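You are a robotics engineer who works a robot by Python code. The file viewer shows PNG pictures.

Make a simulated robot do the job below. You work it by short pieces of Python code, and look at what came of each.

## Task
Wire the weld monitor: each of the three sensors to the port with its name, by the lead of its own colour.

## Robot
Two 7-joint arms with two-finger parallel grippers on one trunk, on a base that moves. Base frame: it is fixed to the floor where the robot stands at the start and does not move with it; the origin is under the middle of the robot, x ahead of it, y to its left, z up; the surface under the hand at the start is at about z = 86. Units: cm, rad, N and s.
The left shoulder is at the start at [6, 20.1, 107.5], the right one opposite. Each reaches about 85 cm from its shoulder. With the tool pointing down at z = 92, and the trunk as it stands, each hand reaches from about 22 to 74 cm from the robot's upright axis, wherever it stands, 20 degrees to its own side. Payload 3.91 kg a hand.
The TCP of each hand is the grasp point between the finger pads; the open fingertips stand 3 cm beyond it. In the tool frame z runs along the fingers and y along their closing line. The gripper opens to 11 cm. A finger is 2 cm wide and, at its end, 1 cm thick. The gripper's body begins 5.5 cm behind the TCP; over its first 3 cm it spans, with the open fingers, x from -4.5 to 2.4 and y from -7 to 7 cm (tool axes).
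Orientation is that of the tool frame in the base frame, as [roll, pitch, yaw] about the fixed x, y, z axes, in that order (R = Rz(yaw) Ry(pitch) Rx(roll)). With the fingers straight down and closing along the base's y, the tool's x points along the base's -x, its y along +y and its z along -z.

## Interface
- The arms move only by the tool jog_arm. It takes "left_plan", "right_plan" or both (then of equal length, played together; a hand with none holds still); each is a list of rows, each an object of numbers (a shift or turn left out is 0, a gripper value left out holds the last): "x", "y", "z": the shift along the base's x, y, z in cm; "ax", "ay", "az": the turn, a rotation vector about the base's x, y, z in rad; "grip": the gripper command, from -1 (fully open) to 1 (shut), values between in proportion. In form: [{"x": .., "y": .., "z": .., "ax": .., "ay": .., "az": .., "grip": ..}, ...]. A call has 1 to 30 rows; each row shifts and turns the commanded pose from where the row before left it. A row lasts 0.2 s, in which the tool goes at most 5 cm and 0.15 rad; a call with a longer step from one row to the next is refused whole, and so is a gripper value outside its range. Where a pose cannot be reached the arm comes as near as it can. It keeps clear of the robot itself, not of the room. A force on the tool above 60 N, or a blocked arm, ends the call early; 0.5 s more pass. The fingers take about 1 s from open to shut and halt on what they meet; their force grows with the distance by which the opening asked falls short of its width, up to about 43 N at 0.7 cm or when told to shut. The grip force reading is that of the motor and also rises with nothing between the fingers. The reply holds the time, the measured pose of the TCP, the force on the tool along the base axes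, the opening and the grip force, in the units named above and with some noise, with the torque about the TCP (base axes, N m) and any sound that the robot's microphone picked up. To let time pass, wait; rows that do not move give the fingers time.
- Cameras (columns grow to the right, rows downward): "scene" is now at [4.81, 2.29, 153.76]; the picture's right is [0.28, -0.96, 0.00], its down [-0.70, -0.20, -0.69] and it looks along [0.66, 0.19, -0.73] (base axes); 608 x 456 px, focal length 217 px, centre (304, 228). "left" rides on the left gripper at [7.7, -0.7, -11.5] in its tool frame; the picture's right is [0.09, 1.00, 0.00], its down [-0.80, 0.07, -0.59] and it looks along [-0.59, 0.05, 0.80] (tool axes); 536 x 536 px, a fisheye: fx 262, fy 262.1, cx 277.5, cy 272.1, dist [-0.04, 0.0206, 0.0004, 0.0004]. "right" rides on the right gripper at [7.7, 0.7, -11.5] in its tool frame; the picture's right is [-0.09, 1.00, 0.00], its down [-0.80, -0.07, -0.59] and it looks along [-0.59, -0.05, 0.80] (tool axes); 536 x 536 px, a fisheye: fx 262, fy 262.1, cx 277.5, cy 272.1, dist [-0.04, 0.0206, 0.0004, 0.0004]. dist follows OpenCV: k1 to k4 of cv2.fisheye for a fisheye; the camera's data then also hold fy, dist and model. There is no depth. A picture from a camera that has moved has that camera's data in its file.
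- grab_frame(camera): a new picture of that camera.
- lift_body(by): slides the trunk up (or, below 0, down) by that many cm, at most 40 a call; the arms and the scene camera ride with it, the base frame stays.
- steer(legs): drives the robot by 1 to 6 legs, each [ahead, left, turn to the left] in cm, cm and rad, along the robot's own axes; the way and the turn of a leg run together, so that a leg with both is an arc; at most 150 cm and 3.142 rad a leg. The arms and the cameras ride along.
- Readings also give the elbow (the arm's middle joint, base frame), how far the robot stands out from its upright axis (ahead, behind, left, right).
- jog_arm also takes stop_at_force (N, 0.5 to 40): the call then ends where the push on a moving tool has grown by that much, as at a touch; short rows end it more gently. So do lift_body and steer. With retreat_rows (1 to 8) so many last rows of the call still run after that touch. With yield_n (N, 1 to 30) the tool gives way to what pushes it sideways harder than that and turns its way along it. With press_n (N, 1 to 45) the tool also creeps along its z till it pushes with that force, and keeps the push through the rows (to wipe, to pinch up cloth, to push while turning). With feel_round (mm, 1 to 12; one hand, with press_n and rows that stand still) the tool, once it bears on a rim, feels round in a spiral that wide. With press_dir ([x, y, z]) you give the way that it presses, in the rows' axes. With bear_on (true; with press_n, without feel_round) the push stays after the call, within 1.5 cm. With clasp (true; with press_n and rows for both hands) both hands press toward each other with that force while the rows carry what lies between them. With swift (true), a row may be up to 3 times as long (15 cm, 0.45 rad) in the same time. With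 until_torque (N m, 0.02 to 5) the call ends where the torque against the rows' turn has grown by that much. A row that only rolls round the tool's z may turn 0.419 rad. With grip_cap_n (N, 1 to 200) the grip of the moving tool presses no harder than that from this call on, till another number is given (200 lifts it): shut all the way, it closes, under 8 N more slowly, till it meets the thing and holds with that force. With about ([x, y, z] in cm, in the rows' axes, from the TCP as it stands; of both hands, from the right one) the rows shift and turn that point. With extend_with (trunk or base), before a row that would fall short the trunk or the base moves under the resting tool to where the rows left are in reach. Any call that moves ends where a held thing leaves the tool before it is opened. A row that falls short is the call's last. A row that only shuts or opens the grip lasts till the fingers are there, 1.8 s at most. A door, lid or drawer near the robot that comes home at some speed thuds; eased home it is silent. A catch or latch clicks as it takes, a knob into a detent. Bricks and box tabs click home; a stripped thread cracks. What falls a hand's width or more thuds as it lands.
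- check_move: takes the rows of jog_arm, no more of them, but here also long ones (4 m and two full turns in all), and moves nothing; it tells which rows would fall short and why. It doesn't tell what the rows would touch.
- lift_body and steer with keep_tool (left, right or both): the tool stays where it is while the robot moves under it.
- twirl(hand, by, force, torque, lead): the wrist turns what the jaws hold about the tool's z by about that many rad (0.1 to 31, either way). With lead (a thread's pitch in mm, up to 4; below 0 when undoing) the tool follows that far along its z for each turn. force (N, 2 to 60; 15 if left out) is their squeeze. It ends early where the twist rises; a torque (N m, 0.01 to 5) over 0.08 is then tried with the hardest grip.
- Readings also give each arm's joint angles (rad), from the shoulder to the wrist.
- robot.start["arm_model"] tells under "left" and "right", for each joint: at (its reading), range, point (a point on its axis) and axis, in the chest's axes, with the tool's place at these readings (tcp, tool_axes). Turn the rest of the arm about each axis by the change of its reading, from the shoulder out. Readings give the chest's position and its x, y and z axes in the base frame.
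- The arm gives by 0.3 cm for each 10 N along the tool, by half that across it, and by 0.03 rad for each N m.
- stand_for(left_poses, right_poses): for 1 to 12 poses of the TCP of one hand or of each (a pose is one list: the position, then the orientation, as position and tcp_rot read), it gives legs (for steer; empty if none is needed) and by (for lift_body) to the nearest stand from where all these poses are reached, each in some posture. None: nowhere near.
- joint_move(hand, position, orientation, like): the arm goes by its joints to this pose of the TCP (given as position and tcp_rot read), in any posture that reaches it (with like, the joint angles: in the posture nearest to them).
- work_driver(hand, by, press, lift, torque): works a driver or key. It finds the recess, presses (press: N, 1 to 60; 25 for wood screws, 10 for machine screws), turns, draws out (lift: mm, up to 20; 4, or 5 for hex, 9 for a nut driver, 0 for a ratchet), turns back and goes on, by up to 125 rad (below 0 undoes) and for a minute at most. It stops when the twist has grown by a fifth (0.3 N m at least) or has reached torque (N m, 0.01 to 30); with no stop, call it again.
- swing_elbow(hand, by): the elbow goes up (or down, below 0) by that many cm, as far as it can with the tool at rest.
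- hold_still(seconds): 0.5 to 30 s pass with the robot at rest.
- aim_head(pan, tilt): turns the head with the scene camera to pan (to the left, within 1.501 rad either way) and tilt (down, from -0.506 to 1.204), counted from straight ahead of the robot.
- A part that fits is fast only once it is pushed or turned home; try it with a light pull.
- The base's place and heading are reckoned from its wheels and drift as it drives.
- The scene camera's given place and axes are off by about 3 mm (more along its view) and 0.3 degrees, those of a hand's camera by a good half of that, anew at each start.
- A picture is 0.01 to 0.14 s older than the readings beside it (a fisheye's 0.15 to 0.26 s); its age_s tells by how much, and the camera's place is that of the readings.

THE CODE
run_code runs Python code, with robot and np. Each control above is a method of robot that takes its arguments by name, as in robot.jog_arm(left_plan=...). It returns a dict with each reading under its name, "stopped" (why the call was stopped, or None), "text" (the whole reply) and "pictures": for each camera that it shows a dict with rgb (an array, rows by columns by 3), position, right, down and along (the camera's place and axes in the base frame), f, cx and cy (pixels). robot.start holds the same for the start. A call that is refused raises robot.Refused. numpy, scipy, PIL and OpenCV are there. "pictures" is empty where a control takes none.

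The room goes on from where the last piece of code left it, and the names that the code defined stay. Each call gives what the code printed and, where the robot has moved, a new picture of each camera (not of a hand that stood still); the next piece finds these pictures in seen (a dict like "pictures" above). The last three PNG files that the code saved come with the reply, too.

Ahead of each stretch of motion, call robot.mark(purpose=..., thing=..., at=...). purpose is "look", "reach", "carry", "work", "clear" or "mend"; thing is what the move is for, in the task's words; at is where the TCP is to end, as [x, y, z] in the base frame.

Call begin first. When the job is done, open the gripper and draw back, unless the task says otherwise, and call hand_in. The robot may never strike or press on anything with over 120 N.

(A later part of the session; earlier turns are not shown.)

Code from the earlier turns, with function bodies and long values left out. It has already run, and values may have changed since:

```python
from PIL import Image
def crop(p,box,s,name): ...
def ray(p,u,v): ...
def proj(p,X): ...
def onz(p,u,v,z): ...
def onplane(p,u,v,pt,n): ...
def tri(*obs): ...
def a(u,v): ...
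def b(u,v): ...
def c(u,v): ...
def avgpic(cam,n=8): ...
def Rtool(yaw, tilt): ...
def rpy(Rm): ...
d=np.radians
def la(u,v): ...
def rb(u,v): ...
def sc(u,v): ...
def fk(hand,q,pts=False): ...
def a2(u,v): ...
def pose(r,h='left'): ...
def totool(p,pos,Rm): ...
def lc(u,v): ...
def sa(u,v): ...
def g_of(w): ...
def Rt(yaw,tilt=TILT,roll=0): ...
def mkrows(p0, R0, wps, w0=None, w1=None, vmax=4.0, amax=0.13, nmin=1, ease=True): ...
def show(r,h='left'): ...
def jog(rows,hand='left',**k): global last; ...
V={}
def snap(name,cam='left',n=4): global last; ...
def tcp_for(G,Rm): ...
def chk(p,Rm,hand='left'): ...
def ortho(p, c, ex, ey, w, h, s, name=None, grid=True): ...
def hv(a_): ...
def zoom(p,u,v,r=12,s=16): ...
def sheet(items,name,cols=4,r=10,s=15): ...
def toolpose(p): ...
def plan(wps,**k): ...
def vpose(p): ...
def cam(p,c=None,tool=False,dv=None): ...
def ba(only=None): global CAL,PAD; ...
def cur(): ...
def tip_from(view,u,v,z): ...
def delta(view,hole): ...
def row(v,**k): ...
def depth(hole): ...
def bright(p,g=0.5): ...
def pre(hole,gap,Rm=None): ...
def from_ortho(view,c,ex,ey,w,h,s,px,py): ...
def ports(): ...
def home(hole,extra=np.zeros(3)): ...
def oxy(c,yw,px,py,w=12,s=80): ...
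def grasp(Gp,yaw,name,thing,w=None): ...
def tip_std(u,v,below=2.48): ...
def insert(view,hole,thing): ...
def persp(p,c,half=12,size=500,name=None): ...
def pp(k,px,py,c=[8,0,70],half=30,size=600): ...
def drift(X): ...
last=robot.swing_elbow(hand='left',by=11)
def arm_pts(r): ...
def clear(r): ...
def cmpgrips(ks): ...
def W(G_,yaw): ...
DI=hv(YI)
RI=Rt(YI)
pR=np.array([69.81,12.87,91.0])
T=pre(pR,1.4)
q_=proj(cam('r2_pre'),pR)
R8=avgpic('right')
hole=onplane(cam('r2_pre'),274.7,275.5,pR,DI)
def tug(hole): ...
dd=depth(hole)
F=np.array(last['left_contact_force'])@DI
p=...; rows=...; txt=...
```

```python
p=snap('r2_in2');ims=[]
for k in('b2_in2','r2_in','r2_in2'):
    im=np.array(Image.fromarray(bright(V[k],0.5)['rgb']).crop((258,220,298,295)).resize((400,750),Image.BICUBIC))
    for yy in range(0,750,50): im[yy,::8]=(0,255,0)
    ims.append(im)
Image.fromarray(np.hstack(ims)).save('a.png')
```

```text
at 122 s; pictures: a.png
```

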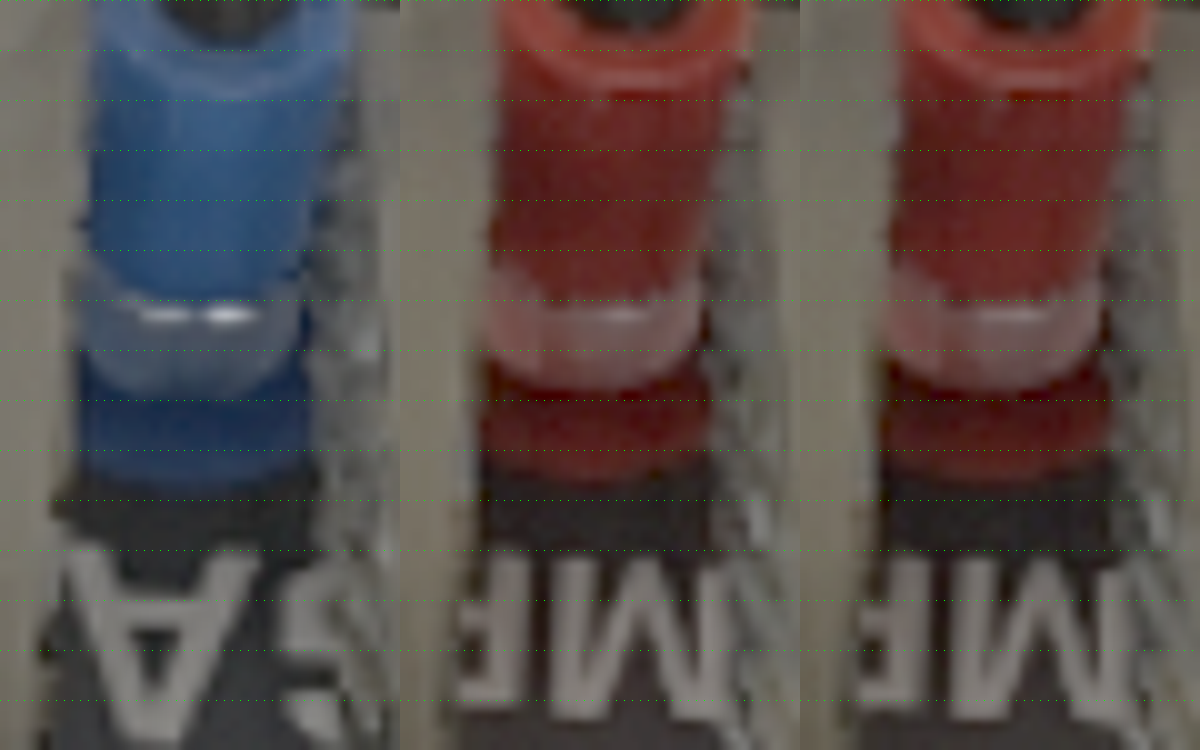

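```python
E=np.array([62,27,110.])
robot.mark(purpose='clear',thing='red lead plug in the AMPS port',at=[float(v) for v in E])
jog([dict(row(DI*0.04),grip=g_of(3.2))])
t0,R0=cur()
rows=plan([(t0-R0[:,2]*4.2,RI),(np.array([63.5,20,103.]),Rt(d(-6),d(24))),(E,Rt(d(-6),d(18)))],vmax=3.0)
n=len(rows)
for i,r_ in enumerate(rows): r_['grip']=g_of(3.2+7.8*np.clip((i-3)/(n-4),0,1))
txt=robot.check_move(left_plan=rows)['text'];print(n,txt)
if txt.startswith('every row'):
    jog(rows);print('right F',last['right_contact_force'],last['right_position'])
    p=snap('end');crop(p,(0,0,536,320),2.3,'a.png')
    ortho(bright(cam('end'),0.8),[66,22,91],[0,-1,0],[-1,0,0],64,30,19,'b.png',grid=False)
    S8=avgpic('scene');crop(S8,(190,160,540,380),3.4,'c.png')
```

```text
t 122.4 stop: None pos [66.47, 13.29, 93.5] F [-0.4, 0.3, 0.9] T [0.01, -0.01, 0.0] w 3.16 gf 0.0 q [-1.004, 1.117, -0.915, 1.993, 1.084, 0.148, -0.243] elb [38.46, 15.01, 136.84]
9 every row is in reach
t 124.8 stop: None pos [62.02, 27.03, 109.97] F [0.7, -0.9, 0.0] T [0.04, 0.03, -0.04] w 11.0 gf 0.1 q [-1.45, 0.778, -1.73, 2.168, 0.595, 0.75, -0.257] elb [28.65, 25.51, 144.82]
right F [-0.3, -0.2, 0.0] [44.66, 8.04, 137.42]
at 125 s; pictures: scene, left, a.png, b.png, c.png
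```

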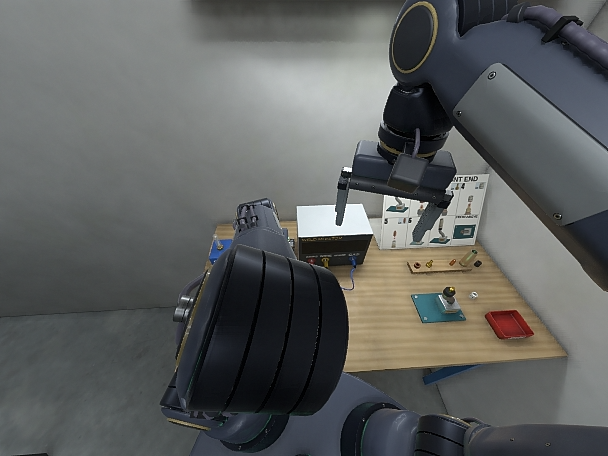

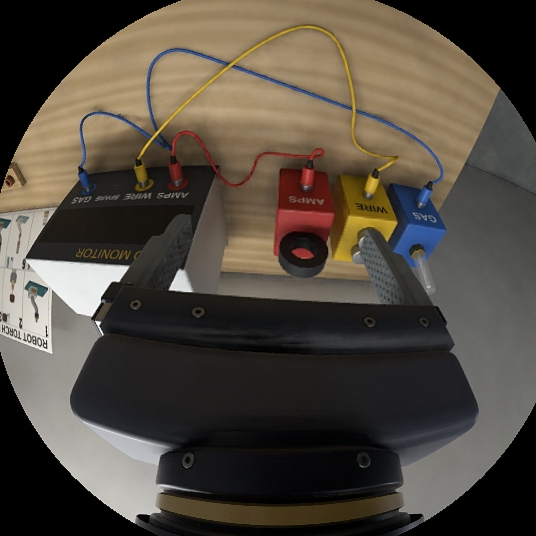

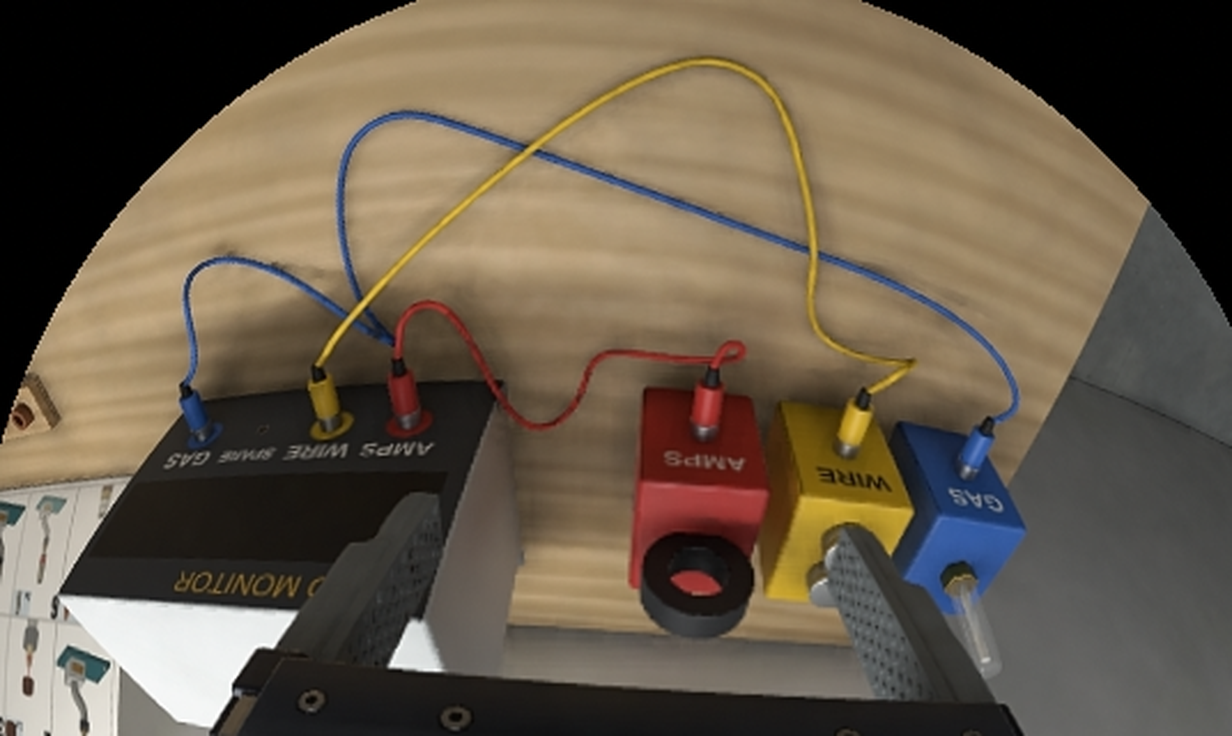

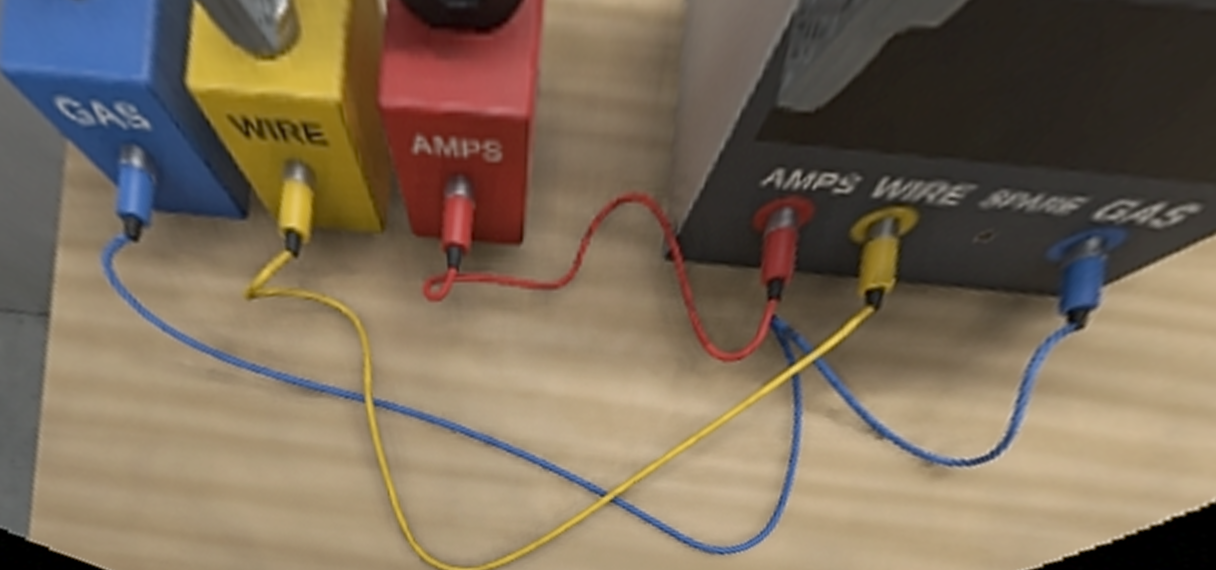

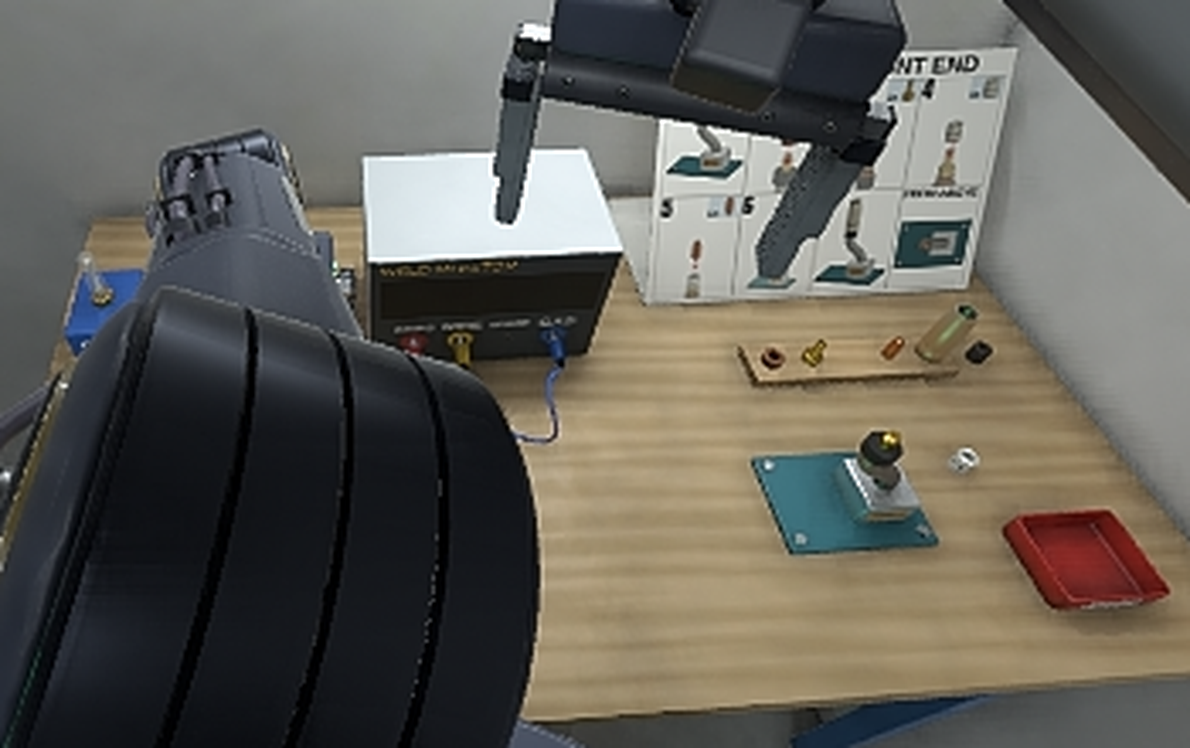

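Request:
hand_in()

```text
Handed in.
```

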